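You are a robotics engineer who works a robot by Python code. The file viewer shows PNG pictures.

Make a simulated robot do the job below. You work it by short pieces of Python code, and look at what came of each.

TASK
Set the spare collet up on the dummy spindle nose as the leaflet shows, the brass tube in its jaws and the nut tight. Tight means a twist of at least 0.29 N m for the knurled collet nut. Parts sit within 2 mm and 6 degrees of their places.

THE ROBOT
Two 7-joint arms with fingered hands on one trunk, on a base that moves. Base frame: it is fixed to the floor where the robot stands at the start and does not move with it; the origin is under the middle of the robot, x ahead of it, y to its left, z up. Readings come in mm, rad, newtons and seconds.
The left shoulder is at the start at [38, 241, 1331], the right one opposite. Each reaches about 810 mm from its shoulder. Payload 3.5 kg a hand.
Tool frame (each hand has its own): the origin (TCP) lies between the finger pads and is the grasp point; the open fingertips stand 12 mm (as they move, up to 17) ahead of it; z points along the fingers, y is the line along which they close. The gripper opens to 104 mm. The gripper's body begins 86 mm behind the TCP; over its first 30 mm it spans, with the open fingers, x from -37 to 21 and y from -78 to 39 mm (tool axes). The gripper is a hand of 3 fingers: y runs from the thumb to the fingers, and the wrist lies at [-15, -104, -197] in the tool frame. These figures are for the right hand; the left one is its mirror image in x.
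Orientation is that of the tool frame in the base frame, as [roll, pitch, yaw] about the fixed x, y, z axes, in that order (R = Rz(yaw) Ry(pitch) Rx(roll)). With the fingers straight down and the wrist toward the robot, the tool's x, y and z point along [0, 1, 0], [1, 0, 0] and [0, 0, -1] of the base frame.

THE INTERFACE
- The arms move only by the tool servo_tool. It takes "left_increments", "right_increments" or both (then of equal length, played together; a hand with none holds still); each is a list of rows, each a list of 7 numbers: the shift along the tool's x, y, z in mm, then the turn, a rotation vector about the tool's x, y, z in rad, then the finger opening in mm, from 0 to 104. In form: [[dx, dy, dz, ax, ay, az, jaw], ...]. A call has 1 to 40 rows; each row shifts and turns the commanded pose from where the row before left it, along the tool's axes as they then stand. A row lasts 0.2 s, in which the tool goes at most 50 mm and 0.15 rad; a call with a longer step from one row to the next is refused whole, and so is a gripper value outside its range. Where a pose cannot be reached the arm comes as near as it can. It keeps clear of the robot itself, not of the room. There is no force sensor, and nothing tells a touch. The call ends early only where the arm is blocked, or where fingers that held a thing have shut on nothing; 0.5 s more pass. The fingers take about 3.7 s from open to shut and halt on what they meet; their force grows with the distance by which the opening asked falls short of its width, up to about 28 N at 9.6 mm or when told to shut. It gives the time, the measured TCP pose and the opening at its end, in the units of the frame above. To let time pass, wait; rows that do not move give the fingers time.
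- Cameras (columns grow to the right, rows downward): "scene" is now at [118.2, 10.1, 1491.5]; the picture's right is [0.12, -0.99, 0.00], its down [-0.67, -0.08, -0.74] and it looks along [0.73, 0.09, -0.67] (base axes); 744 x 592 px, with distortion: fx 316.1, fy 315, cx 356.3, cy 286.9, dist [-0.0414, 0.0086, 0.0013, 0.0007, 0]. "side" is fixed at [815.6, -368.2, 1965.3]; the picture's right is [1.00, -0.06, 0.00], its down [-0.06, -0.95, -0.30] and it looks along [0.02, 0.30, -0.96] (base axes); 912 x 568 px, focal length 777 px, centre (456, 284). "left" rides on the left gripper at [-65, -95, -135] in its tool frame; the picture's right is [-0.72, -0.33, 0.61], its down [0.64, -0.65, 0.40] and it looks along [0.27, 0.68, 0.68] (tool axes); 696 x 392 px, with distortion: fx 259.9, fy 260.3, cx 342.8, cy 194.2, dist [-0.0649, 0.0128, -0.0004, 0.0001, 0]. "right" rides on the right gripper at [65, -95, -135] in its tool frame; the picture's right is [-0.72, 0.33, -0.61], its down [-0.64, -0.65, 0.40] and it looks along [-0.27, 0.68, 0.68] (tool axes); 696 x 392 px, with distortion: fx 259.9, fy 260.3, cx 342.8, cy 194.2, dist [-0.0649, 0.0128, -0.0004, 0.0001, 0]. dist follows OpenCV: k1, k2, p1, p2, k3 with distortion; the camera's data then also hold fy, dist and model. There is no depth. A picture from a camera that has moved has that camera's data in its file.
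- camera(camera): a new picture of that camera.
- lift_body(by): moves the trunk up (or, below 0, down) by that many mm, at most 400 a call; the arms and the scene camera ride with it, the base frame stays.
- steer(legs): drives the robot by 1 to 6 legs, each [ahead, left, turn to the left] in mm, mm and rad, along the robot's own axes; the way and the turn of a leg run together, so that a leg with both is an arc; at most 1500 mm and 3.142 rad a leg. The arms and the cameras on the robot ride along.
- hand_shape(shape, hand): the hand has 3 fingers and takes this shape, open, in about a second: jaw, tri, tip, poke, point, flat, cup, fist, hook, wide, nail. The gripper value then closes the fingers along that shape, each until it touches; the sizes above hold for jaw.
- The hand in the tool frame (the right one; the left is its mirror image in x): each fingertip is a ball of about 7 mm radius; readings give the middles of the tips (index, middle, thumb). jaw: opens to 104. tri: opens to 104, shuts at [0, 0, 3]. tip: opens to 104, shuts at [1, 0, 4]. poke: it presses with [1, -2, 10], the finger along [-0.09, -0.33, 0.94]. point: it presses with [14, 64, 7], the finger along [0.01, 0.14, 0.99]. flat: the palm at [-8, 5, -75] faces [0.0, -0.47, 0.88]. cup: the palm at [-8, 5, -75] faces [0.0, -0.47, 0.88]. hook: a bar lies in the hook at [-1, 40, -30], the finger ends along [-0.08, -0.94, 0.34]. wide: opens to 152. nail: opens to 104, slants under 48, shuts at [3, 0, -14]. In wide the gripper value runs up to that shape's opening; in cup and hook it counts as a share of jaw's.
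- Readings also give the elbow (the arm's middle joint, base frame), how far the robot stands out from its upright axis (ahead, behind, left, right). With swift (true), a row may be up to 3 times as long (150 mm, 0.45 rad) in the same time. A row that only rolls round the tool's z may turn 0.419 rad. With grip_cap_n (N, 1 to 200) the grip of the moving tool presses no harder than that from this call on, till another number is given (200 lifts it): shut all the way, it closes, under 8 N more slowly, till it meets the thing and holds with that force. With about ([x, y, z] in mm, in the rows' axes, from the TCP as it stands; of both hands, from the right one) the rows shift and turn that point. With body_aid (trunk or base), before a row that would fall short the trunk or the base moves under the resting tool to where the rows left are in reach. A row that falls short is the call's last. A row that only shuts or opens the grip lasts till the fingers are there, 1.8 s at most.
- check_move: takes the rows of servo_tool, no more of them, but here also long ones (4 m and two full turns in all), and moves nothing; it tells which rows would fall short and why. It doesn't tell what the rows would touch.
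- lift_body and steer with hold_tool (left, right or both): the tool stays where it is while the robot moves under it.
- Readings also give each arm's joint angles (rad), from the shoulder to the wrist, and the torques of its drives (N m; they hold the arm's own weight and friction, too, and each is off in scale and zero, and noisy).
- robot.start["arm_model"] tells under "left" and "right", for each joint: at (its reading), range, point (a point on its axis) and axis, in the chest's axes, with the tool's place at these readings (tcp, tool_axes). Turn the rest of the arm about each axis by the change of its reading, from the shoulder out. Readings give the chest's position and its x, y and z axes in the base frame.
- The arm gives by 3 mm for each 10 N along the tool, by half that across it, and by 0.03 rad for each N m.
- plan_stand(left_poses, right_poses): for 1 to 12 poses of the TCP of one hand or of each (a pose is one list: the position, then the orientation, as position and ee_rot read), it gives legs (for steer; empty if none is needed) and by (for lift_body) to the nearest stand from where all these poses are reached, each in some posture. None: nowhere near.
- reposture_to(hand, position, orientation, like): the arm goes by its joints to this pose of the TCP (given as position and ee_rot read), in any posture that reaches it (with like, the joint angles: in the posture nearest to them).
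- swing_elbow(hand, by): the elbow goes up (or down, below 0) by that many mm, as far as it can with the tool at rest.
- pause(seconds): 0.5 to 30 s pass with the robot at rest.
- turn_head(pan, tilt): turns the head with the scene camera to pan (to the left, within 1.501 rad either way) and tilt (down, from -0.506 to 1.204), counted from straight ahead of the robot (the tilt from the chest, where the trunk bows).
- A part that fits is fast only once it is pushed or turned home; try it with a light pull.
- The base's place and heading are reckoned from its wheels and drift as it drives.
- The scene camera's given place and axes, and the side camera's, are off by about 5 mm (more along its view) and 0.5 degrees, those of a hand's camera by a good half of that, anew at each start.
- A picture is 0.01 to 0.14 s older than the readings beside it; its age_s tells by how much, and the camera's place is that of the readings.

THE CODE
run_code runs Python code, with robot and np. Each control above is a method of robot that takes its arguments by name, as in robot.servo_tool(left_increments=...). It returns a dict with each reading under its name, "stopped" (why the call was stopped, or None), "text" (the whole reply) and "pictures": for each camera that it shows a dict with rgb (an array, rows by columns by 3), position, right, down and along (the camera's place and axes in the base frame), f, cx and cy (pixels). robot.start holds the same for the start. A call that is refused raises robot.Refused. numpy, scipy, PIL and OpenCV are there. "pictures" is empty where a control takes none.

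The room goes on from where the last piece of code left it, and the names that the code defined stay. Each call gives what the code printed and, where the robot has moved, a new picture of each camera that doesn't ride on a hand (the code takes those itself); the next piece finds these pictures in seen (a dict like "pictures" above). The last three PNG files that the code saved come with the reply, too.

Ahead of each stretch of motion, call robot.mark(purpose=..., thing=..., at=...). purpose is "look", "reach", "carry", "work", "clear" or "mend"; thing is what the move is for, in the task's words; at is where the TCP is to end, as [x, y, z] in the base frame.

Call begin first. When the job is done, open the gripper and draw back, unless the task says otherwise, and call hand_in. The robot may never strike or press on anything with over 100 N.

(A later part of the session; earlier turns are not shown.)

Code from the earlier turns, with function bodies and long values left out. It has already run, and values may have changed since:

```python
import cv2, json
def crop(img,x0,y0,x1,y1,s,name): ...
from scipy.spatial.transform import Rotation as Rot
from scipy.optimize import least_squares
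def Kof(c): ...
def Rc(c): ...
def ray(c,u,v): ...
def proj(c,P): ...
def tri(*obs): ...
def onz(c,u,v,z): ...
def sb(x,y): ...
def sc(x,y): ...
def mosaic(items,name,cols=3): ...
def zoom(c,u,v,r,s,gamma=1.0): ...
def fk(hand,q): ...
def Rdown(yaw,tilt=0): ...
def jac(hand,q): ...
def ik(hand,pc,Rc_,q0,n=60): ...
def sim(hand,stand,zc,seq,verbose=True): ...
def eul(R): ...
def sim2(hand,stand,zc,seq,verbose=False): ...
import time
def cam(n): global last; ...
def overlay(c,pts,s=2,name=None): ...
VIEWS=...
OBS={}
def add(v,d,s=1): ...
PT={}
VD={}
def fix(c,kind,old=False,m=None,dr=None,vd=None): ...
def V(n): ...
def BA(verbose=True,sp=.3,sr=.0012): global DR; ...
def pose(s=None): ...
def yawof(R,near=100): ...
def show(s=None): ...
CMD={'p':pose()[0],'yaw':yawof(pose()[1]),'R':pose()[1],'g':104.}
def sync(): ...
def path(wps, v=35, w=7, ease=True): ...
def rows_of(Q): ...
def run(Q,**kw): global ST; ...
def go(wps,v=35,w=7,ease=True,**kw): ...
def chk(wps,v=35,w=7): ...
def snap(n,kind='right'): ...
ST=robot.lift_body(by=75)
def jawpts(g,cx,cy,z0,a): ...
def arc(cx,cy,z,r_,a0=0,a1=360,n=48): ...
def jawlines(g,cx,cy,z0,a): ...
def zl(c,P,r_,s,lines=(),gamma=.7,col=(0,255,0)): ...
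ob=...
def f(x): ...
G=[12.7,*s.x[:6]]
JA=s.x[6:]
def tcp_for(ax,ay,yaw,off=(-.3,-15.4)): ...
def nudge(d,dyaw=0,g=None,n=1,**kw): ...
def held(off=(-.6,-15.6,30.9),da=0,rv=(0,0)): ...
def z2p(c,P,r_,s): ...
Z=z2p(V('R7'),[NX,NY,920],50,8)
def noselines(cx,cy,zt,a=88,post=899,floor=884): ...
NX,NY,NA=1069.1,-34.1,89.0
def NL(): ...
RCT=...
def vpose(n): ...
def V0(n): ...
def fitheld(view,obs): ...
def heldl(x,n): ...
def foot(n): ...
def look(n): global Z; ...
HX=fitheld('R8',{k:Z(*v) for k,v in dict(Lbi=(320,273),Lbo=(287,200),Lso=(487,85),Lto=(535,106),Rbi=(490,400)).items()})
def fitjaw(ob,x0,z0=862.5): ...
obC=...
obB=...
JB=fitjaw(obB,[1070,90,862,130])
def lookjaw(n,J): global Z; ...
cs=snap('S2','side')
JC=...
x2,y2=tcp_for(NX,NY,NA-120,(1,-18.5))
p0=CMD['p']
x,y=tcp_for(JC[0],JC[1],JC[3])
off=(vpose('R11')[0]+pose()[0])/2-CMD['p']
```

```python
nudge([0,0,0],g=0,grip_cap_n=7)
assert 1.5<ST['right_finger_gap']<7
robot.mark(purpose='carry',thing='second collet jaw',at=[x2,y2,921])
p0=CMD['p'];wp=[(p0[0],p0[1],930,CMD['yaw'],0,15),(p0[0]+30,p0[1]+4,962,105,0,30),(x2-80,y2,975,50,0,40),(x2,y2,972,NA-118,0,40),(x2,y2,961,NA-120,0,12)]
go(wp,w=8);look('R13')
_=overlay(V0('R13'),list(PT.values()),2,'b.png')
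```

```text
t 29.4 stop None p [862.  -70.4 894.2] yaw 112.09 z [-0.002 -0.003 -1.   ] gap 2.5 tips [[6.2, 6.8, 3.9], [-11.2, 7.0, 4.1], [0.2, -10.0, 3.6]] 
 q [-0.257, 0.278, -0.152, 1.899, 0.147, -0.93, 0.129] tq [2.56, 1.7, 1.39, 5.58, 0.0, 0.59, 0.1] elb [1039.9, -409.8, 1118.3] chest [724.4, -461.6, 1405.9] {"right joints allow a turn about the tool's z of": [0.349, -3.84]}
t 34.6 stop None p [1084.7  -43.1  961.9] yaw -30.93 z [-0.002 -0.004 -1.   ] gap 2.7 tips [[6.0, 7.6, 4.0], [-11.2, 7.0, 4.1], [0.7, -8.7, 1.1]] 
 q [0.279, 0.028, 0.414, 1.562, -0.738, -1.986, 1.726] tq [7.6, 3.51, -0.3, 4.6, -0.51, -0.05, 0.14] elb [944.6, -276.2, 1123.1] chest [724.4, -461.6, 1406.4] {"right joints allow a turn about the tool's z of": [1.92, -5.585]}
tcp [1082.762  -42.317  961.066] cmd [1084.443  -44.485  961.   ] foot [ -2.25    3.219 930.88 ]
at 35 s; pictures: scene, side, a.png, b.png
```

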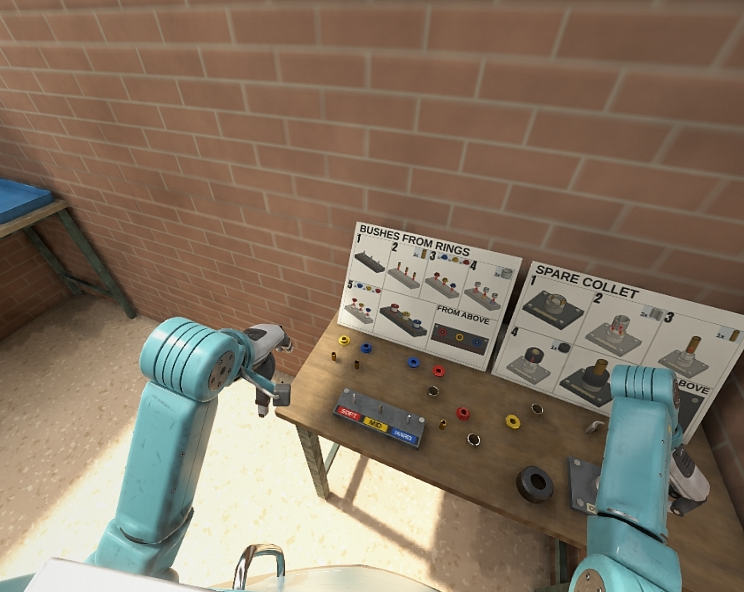

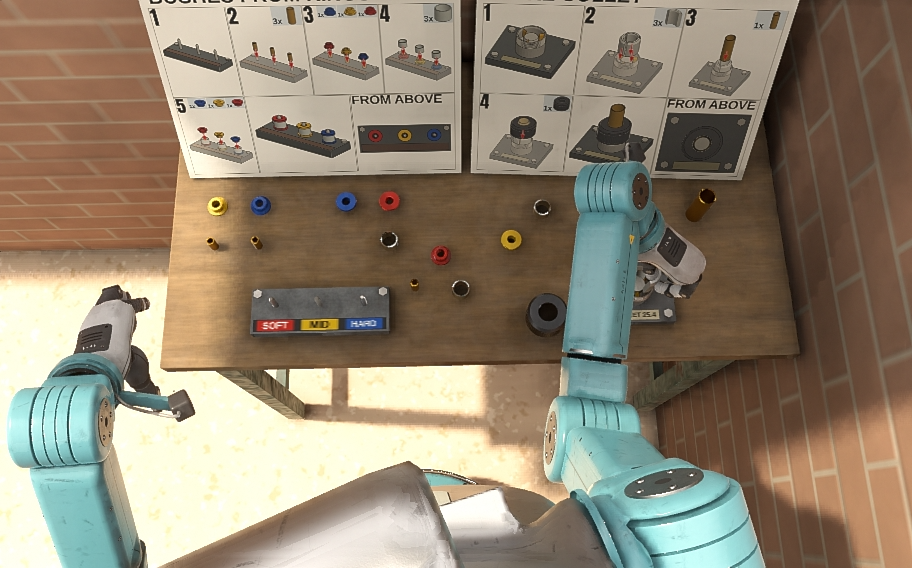

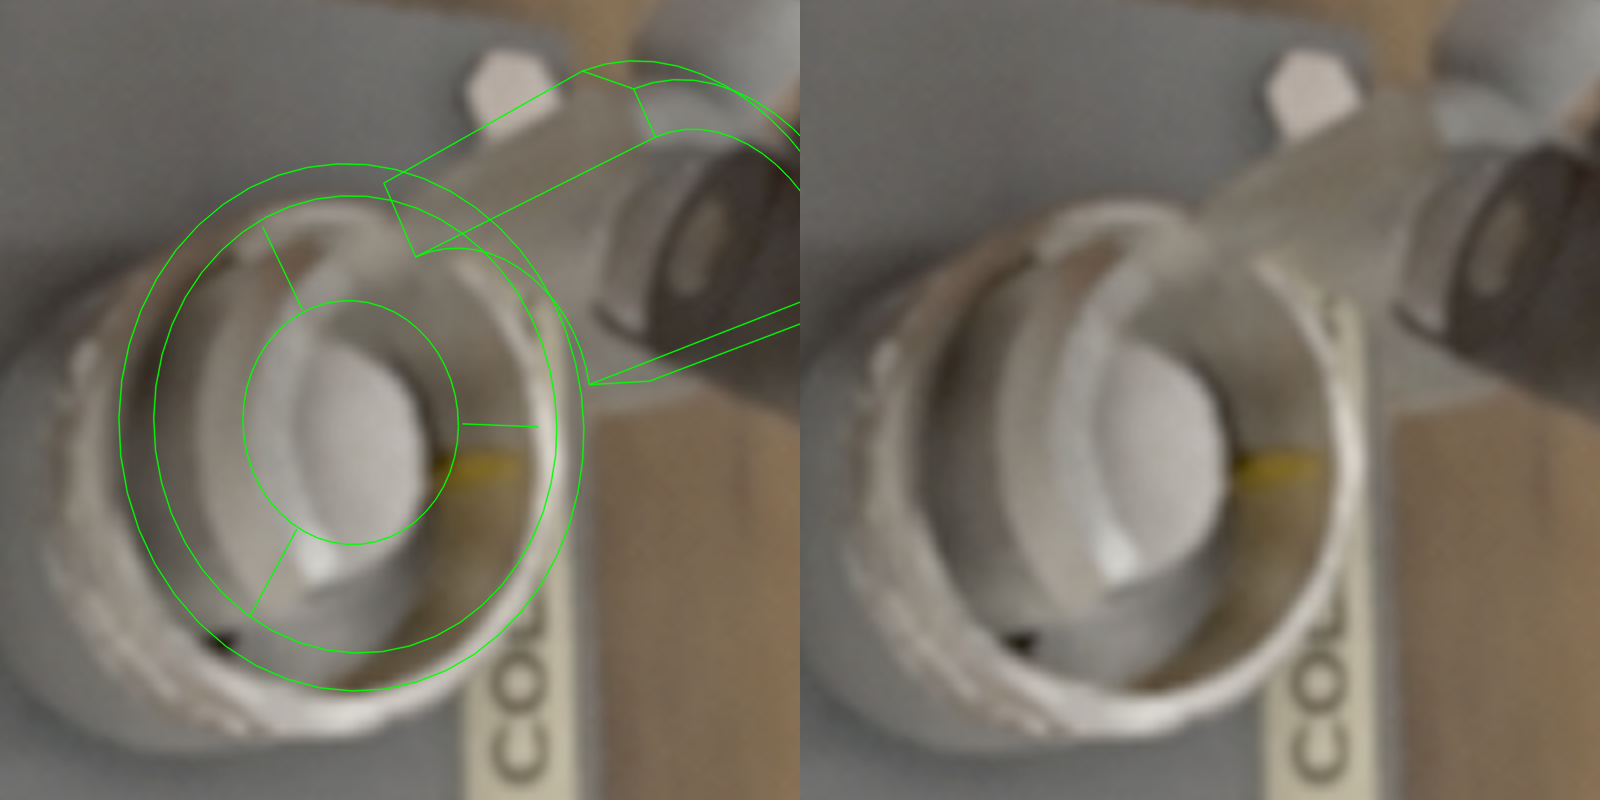

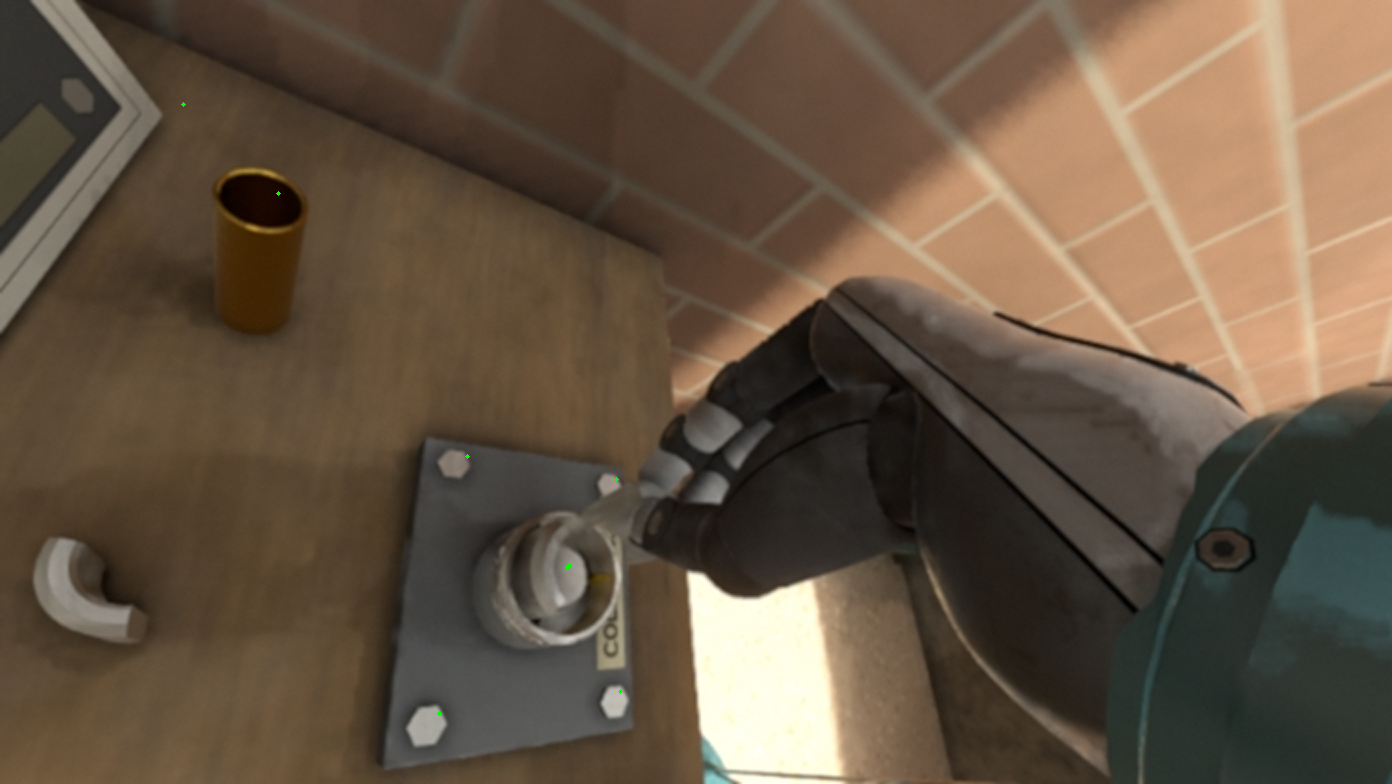

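```python
add('R13',dict(b1=(426,725),b2=(454,464),b4=(614.5,702),tube=(260,200),l2BR=(163,115)),2)
OBS[('R13','b3')]=Z(514,98)
OBS.pop(('C0','b1'),None)
BA(sp=1.5,sr=.006)
c=V('R13')
def enh(im,lo=1,hi=99.5):
    a,b=np.percentile(im,[lo,hi]);return np.clip((im.astype(float)-a)/(b-a)*255,0,255).astype(np.uint8)
def heldzoom(n): return enh(zoom(VIEWS[n][0],310,262,32,12))
mosaic([zl(c,[NX,NY,912],48,8,NL()+jawlines(G,NX,NY,891,NA)),heldzoom('R13'),heldzoom('R7'),heldzoom('R12')],'a.png',2)
```

```text
S rms 0.28 []
C0 rms 0.16 []
R0 rms 0.25 []
L0 rms 0.35 []
R1 rms 0.34 []
C1 rms 0.31 []
L1 rms 0.26 []
R3 rms 0.11 []
R7 rms 0.16 []
R13 rms 0.14 []
{'side': array([ 1.25 ,  0.571, -1.465,  0.001,  0.   , -0.003]), 'scene': array([ 2.049, -3.973,  0.934, -0.008, -0.008, -0.002]), 'right': array([-0.57 , -2.073,  1.893, -0.001,  0.002,  0.002]), 'left': array([ 0.646,  0.561,  0.449, -0.002, -0.002,  0.003])} [-30.283  14.172   0.026]
b1 [1021.2    6.6  876.2]; b2 [1117.1    5.1  876. ]; b3 [1116.3  -70.6  876.1]; b4 [1020.2  -69.5  875.8]; blue2 [514.3 125.1 868.3]; blueflat [645.9 123.1 869.9]; boltL [520.2 -23.5 881.8]; boltR [702.5 -26.2 883. ]; brass1 [447.1  60.2 882.7]; brass2 [513.1  59.9 883. ]; brass3 [748.8 -14.7 885.2]; l1BL [404.2 174.8 862.5]; l1BR [824.  164.7 869.3]; l2BL [839.1 169.  861.3]; l2BR [1260.2  141.9  862.4]; nut [939.4 -67.6 892.4]; post [1068.9  -31.8  900.4]; red [788.   34.4 868.5]; redflat [712.4 121.8 870. ]; ring [816.1 -24.2 878. ]; ring2 [944.6 101.1 874.9]; ring3 [711.5  56.5 876.1]; tube [1179.4   89.4  925.2]; yel2 [448.3 125.9 868.1]; yellow [895.1  52.4 871.1];
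at 35 s; pictures: a.png
```

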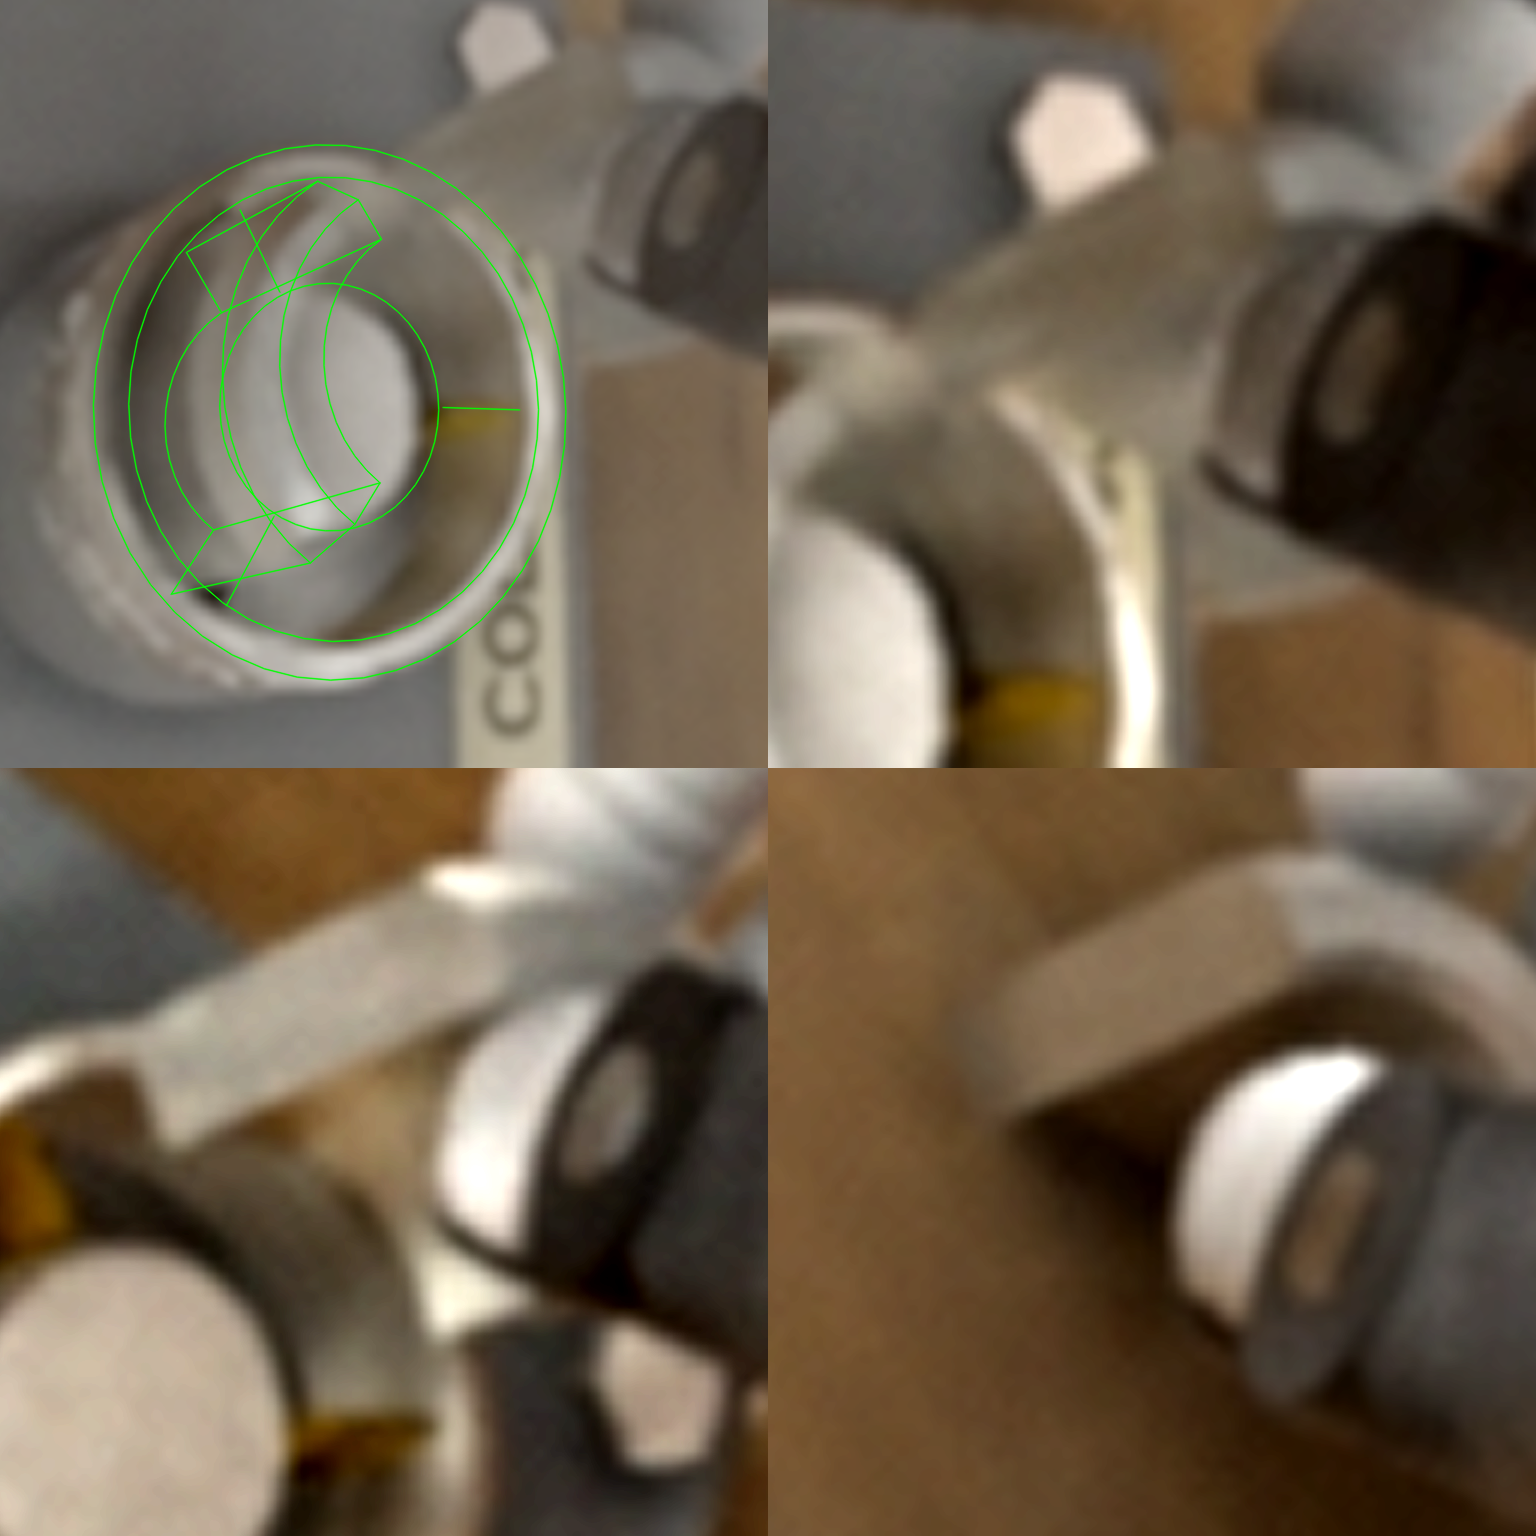

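```python
def rect(c,P,r_=14,res=.25):
    g=np.arange(-r_,r_+1e-6,res);X,Y=np.meshgrid(g,-g);uv=proj(c,np.stack([P[0]+X.ravel(),P[1]+Y.ravel(),np.full(X.size,P[2])],1)).astype(np.float32)
    return cv2.remap(np.ascontiguousarray(c['rgb']),uv[:,0].reshape(X.shape),uv[:,1].reshape(X.shape),cv2.INTER_CUBIC)
def match(n,ref,k,r_=13,sr=6):
    c=V(n);u,v=proj(c,PT[k])[0]
    if not(12<u<680 and 10<v<380): return
    P=onz(V(ref),*OBS[(ref,k)],PT[k][2]);T=rect(V(ref),P,r_);I=rect(c,P,r_+sr)
    m=np.zeros(T.shape[:2],np.uint8);cv2.circle(m,(T.shape[0]//2,)*2,T.shape[0]//2,1,-1)
    S_=cv2.matchTemplate(I,T,cv2.TM_CCOEFF_NORMED,mask=m);_,mx,_,l=cv2.minMaxLoc(S_);d=np.array([l[0]*.25-sr,sr-l[1]*.25,0])
    print(n,k,round(mx,2),d[:2])
    if mx>.72: OBS[(n,k)]=tuple(proj(c,P+d)[0])
for n in ('R5','R11','R12'):
    for k,ref,r_ in [('blueflat','R3',16),('redflat','R3',16),('ring3','R3',13),('red','R3',9),('ring','R3',13),('brass3','R3',7),('boltR','R3',8),('yellow','R7',16),('ring2','R7',13)]:
        if n=='R5' and k in('yellow','ring2'): continue
        match(n,ref,k,r_)
BA(sp=1.2,sr=.005)
NX,NY=(np.mean([PT['b%d'%i] for i in (1,2,3,4)],0)[:2]+PT['post'][:2])/2;NT=PT['post'][2]
JA=fitjaw(ob,JA,861.3);JC=fitjaw(obC,JC,861.3);JB=fitjaw(obB,JB,861.3)
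def NL(): return [arc(NX,NY,NT+2.8,25),arc(NX,NY,NT+2.8,21.7),arc(NX,NY,NT,11.7)]+[np.array([[NX+r_*np.cos(t),NY+r_*np.sin(t),NT+.3] for r_ in (12,21)]) for t in np.radians(NA+np.array([60,180,300]))]
def incam(n,P): c=V(n);return Rc(c)@(np.array(P)-c['position'])
for n,J in (('R5',JA),('R12',JC)):
    q=incam(n,[J[0]+16*np.cos(np.radians(J[3])),J[1]+16*np.sin(np.radians(J[3])),J[2]+27]);print(n,q,RCT@q+[65,-95,-135])
mosaic([zl(V('R13'),[NX,NY,912],48,8,NL()+jawlines(G,NX,NY,NT-11,NA)),zl(V('R5'),[822,95,885],48,8,jawlines(G,*JA)),zl(V('R12'),[862,-70,885],48,8,jawlines(G,*JC)),zl(V('R13'),[1062,100,880],48,8,jawlines(G,*JB))],'a.png',2)
```

```text
R5 blueflat 0.98 [-1.25  1.  ]
R5 redflat 0.97 [-1.  1.]
R5 ring3 0.89 [-0.25  0.5 ]
R5 red 0.99 [-0.5  1. ]
R5 ring 0.98 [-0.25  1.  ]
R5 brass3 0.95 [0.   0.75]
R5 boltR 0.97 [-0.25  0.5 ]
R11 blueflat 0.9 [-0.5 -1. ]
R11 redflat 0.91 [-0.75  0.  ]
R11 ring3 0.75 [ 0.25 -1.5 ]
R11 red 0.93 [-0.75  1.75]
R11 ring 0.75 [ 0.5 -2.5]
R11 brass3 0.79 [ 0.75 -1.75]
R11 boltR 0.95 [ 0.75 -1.5 ]
R11 yellow 0.25 [-0.25  6.  ]
R11 ring2 0.13 [5.75 5.75]
R12 blueflat 0.9 [ 0.5 -2.5]
R12 redflat 0.89 [ 0.25 -1.75]
R12 ring3 0.76 [ 1.   -2.75]
R12 red 0.92 [-0.5   1.25]
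R12 ring 0.79 [ 0.25 -4.  ]
R12 brass3 0.74 [ 1.  -3.5]
R12 boltR 0.91 [ 1.25 -2.5 ]
R12 yellow 0.24 [-1.25  6.  ]
R12 ring2 0.43 [0.75 6.  ]
S rms 0.29 []
C0 rms 0.13 []
R0 rms 0.32 []
L0 rms 0.41 []
R1 rms 0.36 []
C1 rms 0.33 []
L1 rms 0.29 []
R3 rms 0.14 []
R5 rms 0.14 []
R7 rms 0.16 []
R11 rms 0.19 []
R12 rms 0.28 []
R13 rms 0.13 []
{'side': array([ 2.221,  0.575, -2.942,  0.002,  0.   , -0.003]), 'scene': array([ 1.228, -3.62 ,  0.023, -0.007, -0.008, -0.001]), 'right': array([-0.183, -2.324,  2.238, -0.001, -0.   ,  0.003]), 'left': array([ 0.479,  1.351,  0.954, -0.002, -0.003,  0.004])} [-31.605  13.431   0.025]
b1 [1021.1    6.7  875.7]; b2 [1117.2    5.2  875.2]; b3 [1116.4  -70.6  875.2]; b4 [1020.   -69.6  875.2]; blue2 [513.2 125.5 868.1]; blueflat [645.  123.5 869.5]; boltL [519.1 -23.2 881.4]; boltR [701.8 -26.  882. ]; brass1 [445.9  60.6 882.5]; brass2 [512.1  60.3 882.7]; brass3 [748.1 -14.2 883.7]; l1BL [403.  175.2 862.5]; l1BR [823.5 165.4 868.4]; l2BL [838.6 169.4 861.1]; l2BR [1260.8  142.3  861.6]; nut [939.  -67.5 891.9]; post [1068.8  -31.9  900.4]; red [787.6  34.7 869.1]; redflat [711.6 122.2 869.7]; ring [815.9 -23.7 875.2]; ring2 [944.3 101.4 874.4]; ring3 [710.9  57.  875.1]; tube [1179.6   89.6  924.8]; yel2 [447.1 126.3 867.9]; yellow [894.7  52.7 870.7]; [827.752  85.54  861.349 123.215] [-0.2  0.1  0.2 -0.1 -0.   0.1  0.1 -0.2 -0.2  0.5 -0.  -0.1 -0.4 -0.2  0.2  0.1 -0.1  0.1 -0.  -0.1 -0.1  0.4  0.2 -0.4  0.  -0.1  0. ]
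[866.442 -82.085 861.301 112.146] [-0.2  0.7  0.3  0.  -0.1 -0.2  0.2 -0.3 -0.1  0.2 -0.1 -0.2  0.  -0.1  0. ]
[1071.147   91.036  861.317  131.559] [ 0.  -0.4  0.7 -0.3  1.6 -0.9 -0.6  0.5 -0.5  0.5 -0.2  0.4  0. ]
R5 [ -7.399  36.772 175.879] [-0.412 -0.969  3.635]
R12 [ -6.404  36.912 177.826] [-1.739  0.598  4.4  ]
at 35 s; pictures: a.png
```

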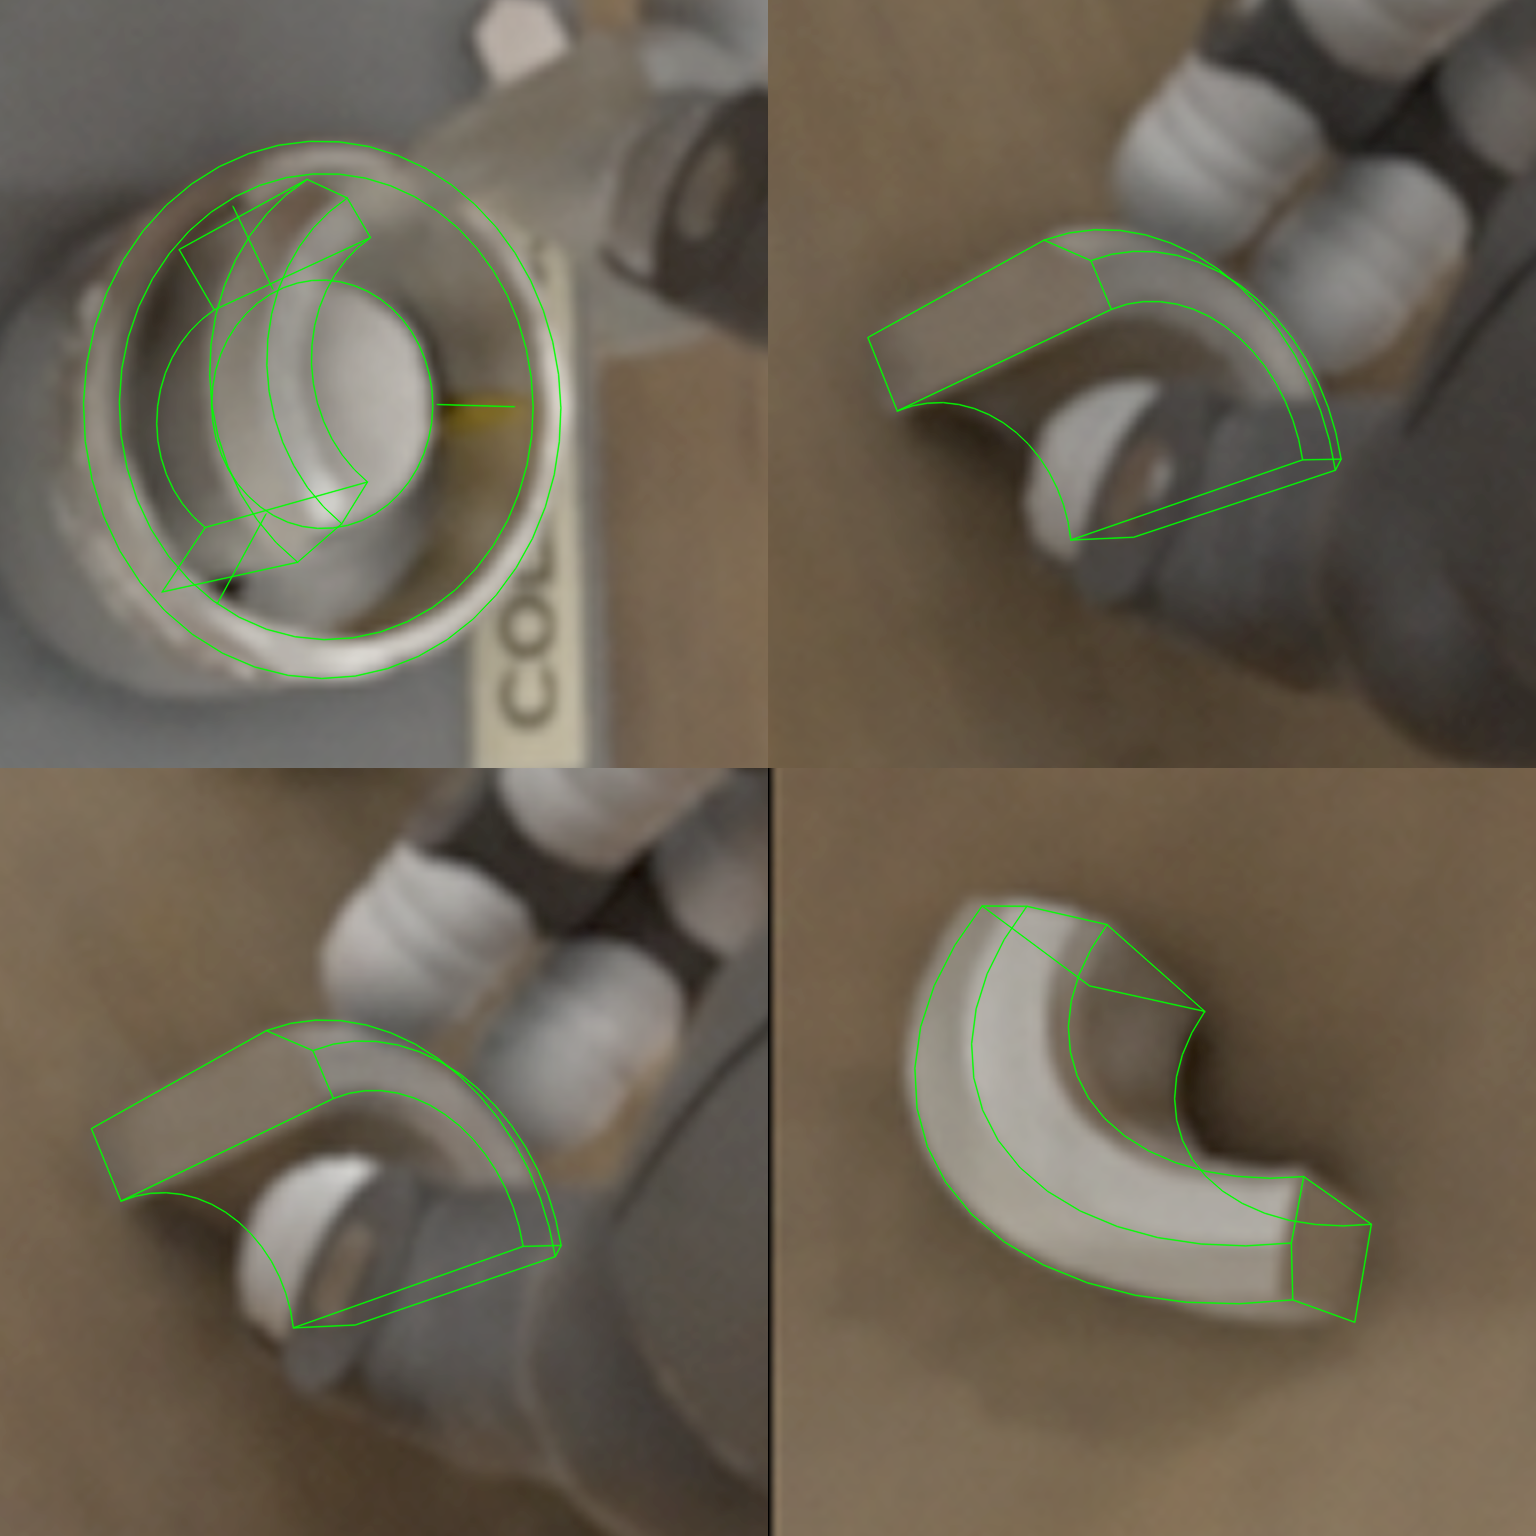

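```python
def vpose(n):
    c=V(n);R=Rc(c).T@RCT.T;return np.array(c['position'])-R@[65,-95,-135],R
def fitheld(view,obs,gz=4.2):
    p_,R=vpose(view);c=V(view);d=jawpts(G,0,0,0,90)
    def f(x):
        Rj=R@Rot.from_rotvec(np.radians(x[3:])).as_matrix()@Rdown(90).T
        top=x[:3]+R.T@Rj@[0,16,27]
        return np.r_[np.concatenate([(proj(c,Rj@d[k]+p_+R@x[:3])[0]-o)/.4 for k,o in obs.items()]),x[3:]/[3,2,3],(top-[-1,-1.5,gz])/[1.5,1.5,.4]]
    s_=least_squares(f,[-.6,-15.6,30.9,0,0,0]);x=s_.x
    print('held',x,'res',s_.fun.round(1));return x
def rep(n):
    p_,R=vpose(n);Rj=R@Rot.from_rotvec(np.radians(HX[3:])).as_matrix();f_=foot(n)-[NX,NY,0]
    print(n,'foot',f_,'top',f_-Rj[:,2]*34.7,'yaw %.1f'%yawof(Rj,CMD['yaw']),'tcp',p_,'cmd',CMD['p'])
hz=lambda x,y:(278+x/12,230+y/12)
HX=fitheld('R7',{k:hz(*v) for k,v in dict(Lbo=(125,272),Lbi=(170,382),Lso=(420,107),Rbi=(437,572)).items()},3.6);rep('R7')
HX=fitheld('R13',{k:hz(*v) for k,v in dict(Lbo=(125,320),Lso=(412,143),Lto=(484,172),Rbi=(426,614)).items()},4.4);rep('R13')
mosaic([zl(V('R13'),[NX,NY,930],45,9,NL()+heldl(HX,'R13')),enh(zl(V('R13'),[NX,NY,930],45,9))],'a.png',2)
```

```text
held [  0.516 -19.906  29.544   3.661   1.679  -1.403] res [ 0.1 -0.2  0.7 -0.  -0.3  0.1 -0.2  0.1  1.2  0.8 -0.5  0.8 -0.5  0.1]
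R7 foot [ -3.123  -0.942 923.124] top [ -1.85    1.331 957.726] yaw 90.6 tcp [1066.621  -13.007  952.627] cmd [1084.443  -44.485  961.   ]
held [ -0.722 -21.916  30.274   4.467   0.887  -0.67 ] res [-1.  -1.3 -0.4  0.4  0.4 -0.1  1.3  0.7  1.5  0.4 -0.2  0.  -1.6  0.5]
R13 foot [ -1.276  -0.454 930.434] top [  0.648  -2.303 965.031] yaw -30.4 tcp [1086.466  -43.187  960.773] cmd [1084.443  -44.485  961.   ]
at 35 s; pictures: a.png
```

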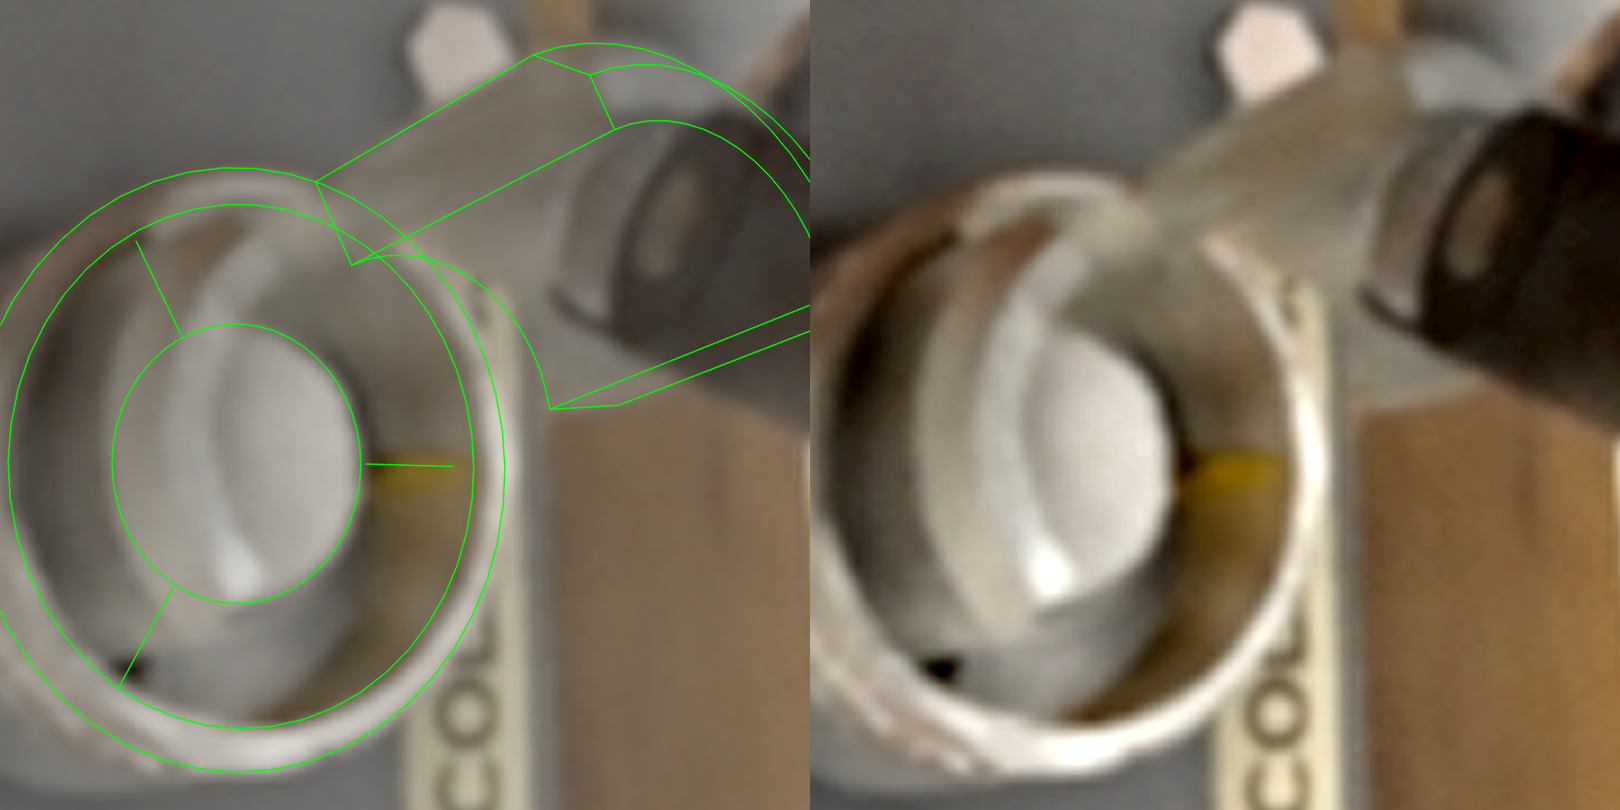

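```python
def pnp(n,prior,sp=1.0,sr=.004):
    ks=[k for v,k in OBS if v==n and k in PT];P=np.array([PT[k] for k in ks]);uv=np.array([OBS[(n,k)] for k in ks])
    f=lambda x:np.r_[(proj(fix(*VIEWS[n],vd=x),P)-uv).ravel()/.3,(x-prior)/[sp,sp,sp,sr,sr,sr]]
    s=least_squares(f,prior,x_scale='jac',loss='soft_l1',f_scale=2);VD[n]=s.x;print('pnp',ks,(s.fun[:-6]*.3).round(1),s.x)
def look(n,ref,ks=('b1','b2','b3','b4'),extra=lambda n:heldl(HX,n),zc=912,r_=50,s=8):
    global Z
    time.sleep(.3);snap(n);VD[n]=VD[ref].copy()
    for k in ks:
        if (ref,k) in OBS: match(n,ref,k,8 if k[0]=='b' else 14)
    pnp(n,VD[ref]);c=V(n);Z=z2p(c,[NX,NY,zc],r_,s)
    mosaic([zl(c,[NX,NY,zc],r_,s,extra(n)+NL()),enh(zl(c,[NX,NY,zc],r_,s))],'a.png',2);rep(n)
p0=CMD['p'];go([(p0[0]+1.9,p0[1],957,-31.3,0,5),(p0[0]+1.9,p0[1],936.5,-31.3,0,7)]);look('R14','R13',('b1','b2','b4','tube'))
```

```text
t 36.1 stop None p [1087.7  -42.4  940. ] yaw -31.50 z [ 0.001 -0.001 -1.   ] gap 3.1 tips [[6.0, 7.6, 4.0], [-11.2, 7.0, 4.1], [0.7, -8.7, 1.1]] 
 q [0.278, 0.024, 0.433, 1.487, -0.726, -1.92, 1.777] tq [5.7, 1.45, 0.16, 3.06, -0.04, 0.01, 0.1] elb [944.5, -276.4, 1121.7] chest [723.9, -462.2, 1406.5] {"right joints allow a turn about the tool's z of": [1.745, -2.618]}
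R14 b1 0.99 [ 0.75 -1.25]
R14 b2 0.98 [ 1.25 -1.5 ]
R14 b4 0.99 [ 1.   -1.75]
R14 tube 0.97 [ 2. -1.]
pnp ['b1', 'b2', 'b4', 'tube'] [ 0.1 -0.   0.  -0.3 -0.1  0.2 -0.1  0.1] [-0.812  0.387 -0.15   0.002 -0.     0.002]
R14 foot [  1.589  -0.518 907.99 ] top [  3.432  -2.435 942.588] yaw -30.9 tcp [1089.19   -43.441  938.349] cmd [1086.343  -44.485  936.5  ]
at 36 s; pictures: scene, side, a.png
```

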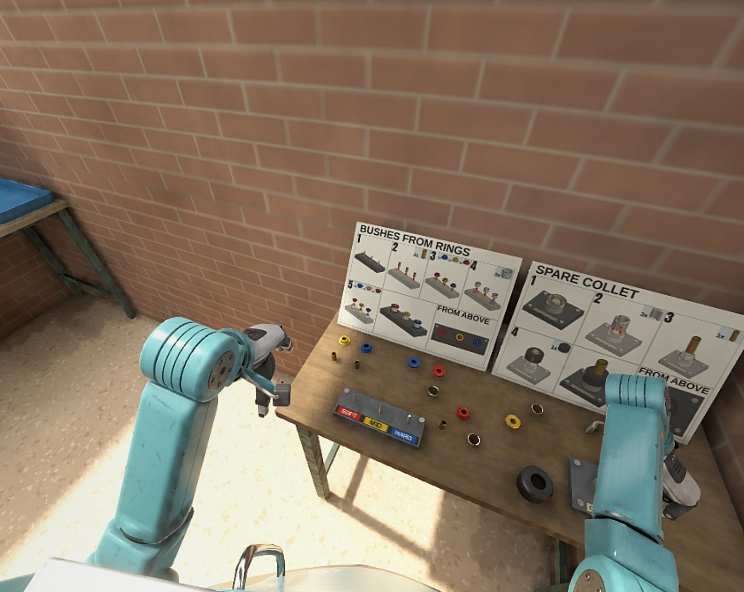

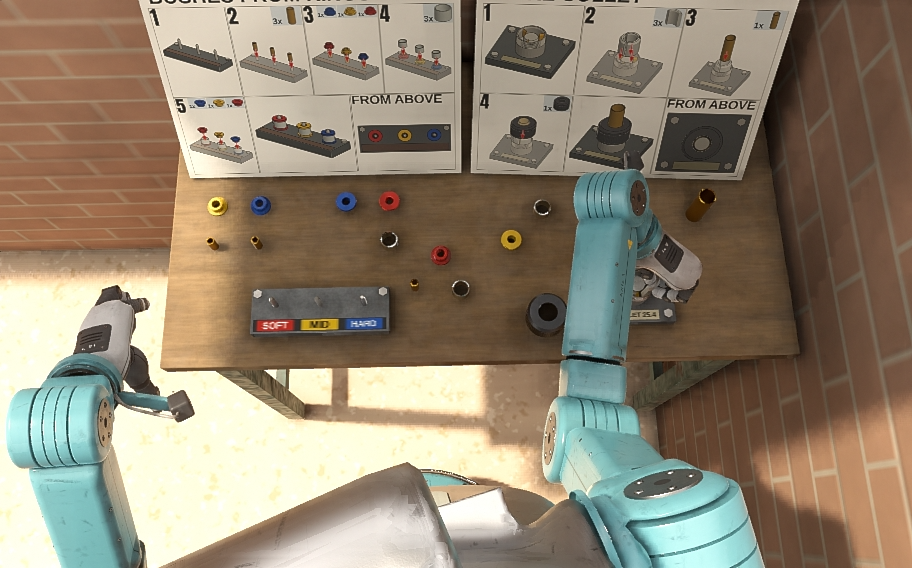

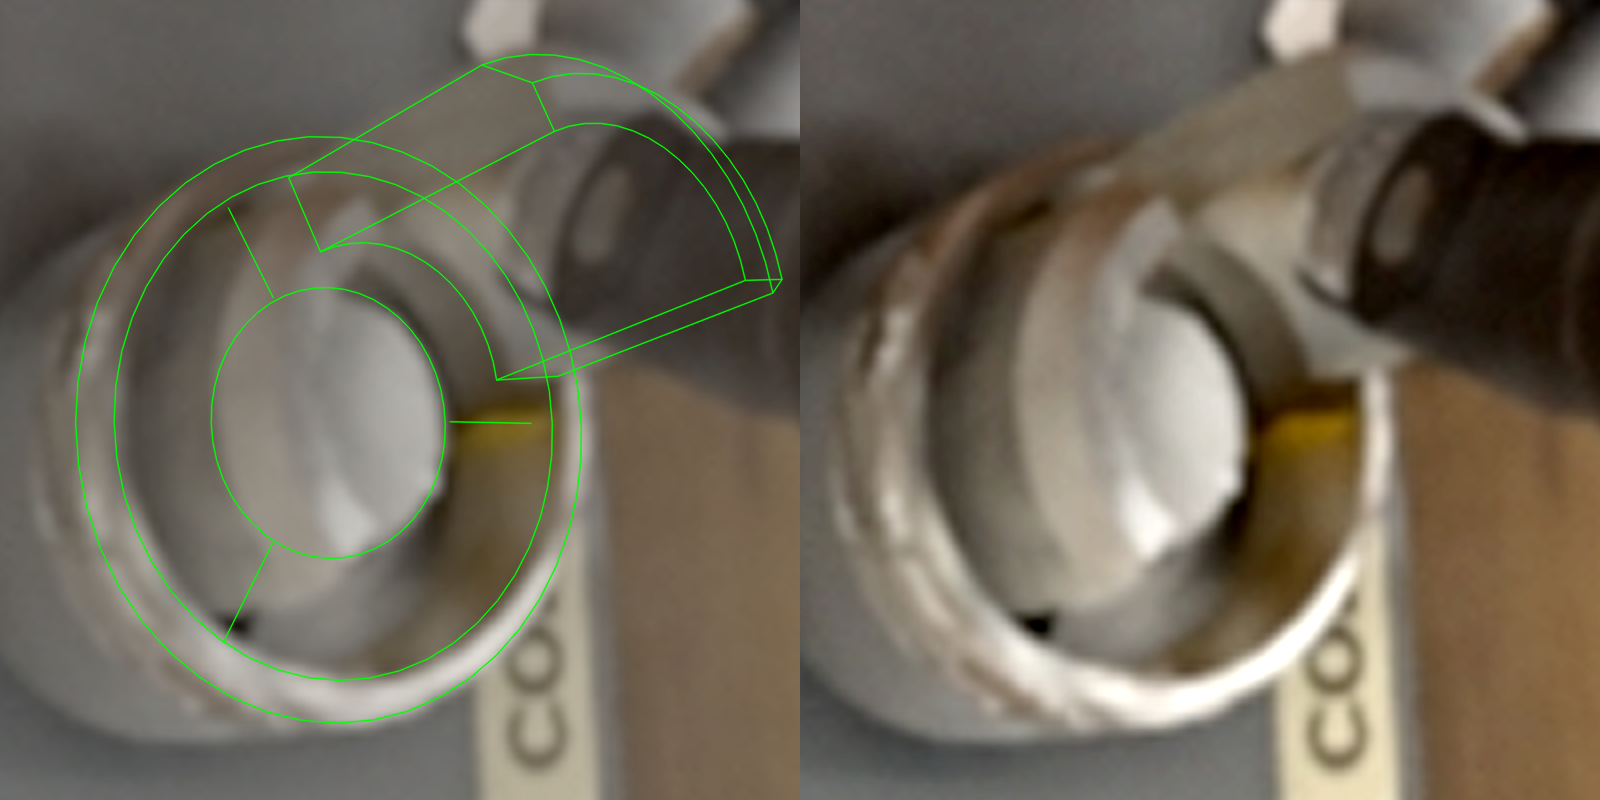

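```python
HX=fitheld('R14',{k:Z(*v) for k,v in dict(Lso=(490,64),Lto=(541,80),Rbi=(510,378),Rbo=(570,374)).items()},4.4);rep('R14')
u_=np.array([np.cos(np.radians(-31)),np.sin(np.radians(-31)),0]);p0=CMD['p'].copy()
run(np.array([[*(p0-0.5*u_+[0,0,2.2]),-31.3,0],[*(p0-2.3*u_+[0,0,2.6]),-31.3,0]]));look('R15','R13',('b1','b2','b4','tube'))
```

```text
held [ -1.686 -20.993  30.325   3.801   0.134  -0.176] res [ 0.2 -0.3 -0.2  0.3 -0.2 -0.2  0.3  0.   1.3  0.1 -0.1 -0.5 -1.2  0.1]
R14 foot [  1.871  -1.822 907.938] top [  3.601  -3.15  942.569] yaw -31.4 tcp [1089.19   -43.441  938.349] cmd [1086.343  -44.485  936.5  ]
t 36.7 stop None p [1084.2  -42.6  941.6] yaw -31.50 z [ 0.    -0.003 -1.   ] gap 3.1 tips [[6.0, 7.6, 4.0], [-11.2, 7.0, 4.1], [1.0, -9.1, 1.4]] 
 q [0.278, 0.019, 0.429, 1.491, -0.73, -1.923, 1.777] tq [6.9, 1.5, -0.28, 3.7, -0.18, -0.31, 0.09] elb [943.6, -277.5, 1122.4] chest [724.3, -461.8, 1406.4] {"right joints allow a turn about the tool's z of": [1.92, -2.618]}
R15 b1 0.99 [ 1.  -1.5]
R15 b2 0.97 [ 1.75 -1.75]
R15 b4 0.99 [ 1. -2.]
R15 tube 0.97 [ 2.5  -1.25]
pnp ['b1', 'b2', 'b4', 'tube'] [-0.   0.   0.1 -0.1 -0.  -0.  -0.1  0.1] [-0.933  0.635 -0.145  0.003 -0.002  0.001]
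R15 foot [ -0.184  -1.488 908.257] top [  1.632  -2.822 942.884] yaw -31.3 tcp [1087.224  -43.084  938.621] cmd [1084.371  -43.301  939.1  ]
at 37 s; pictures: scene, side, a.png
```

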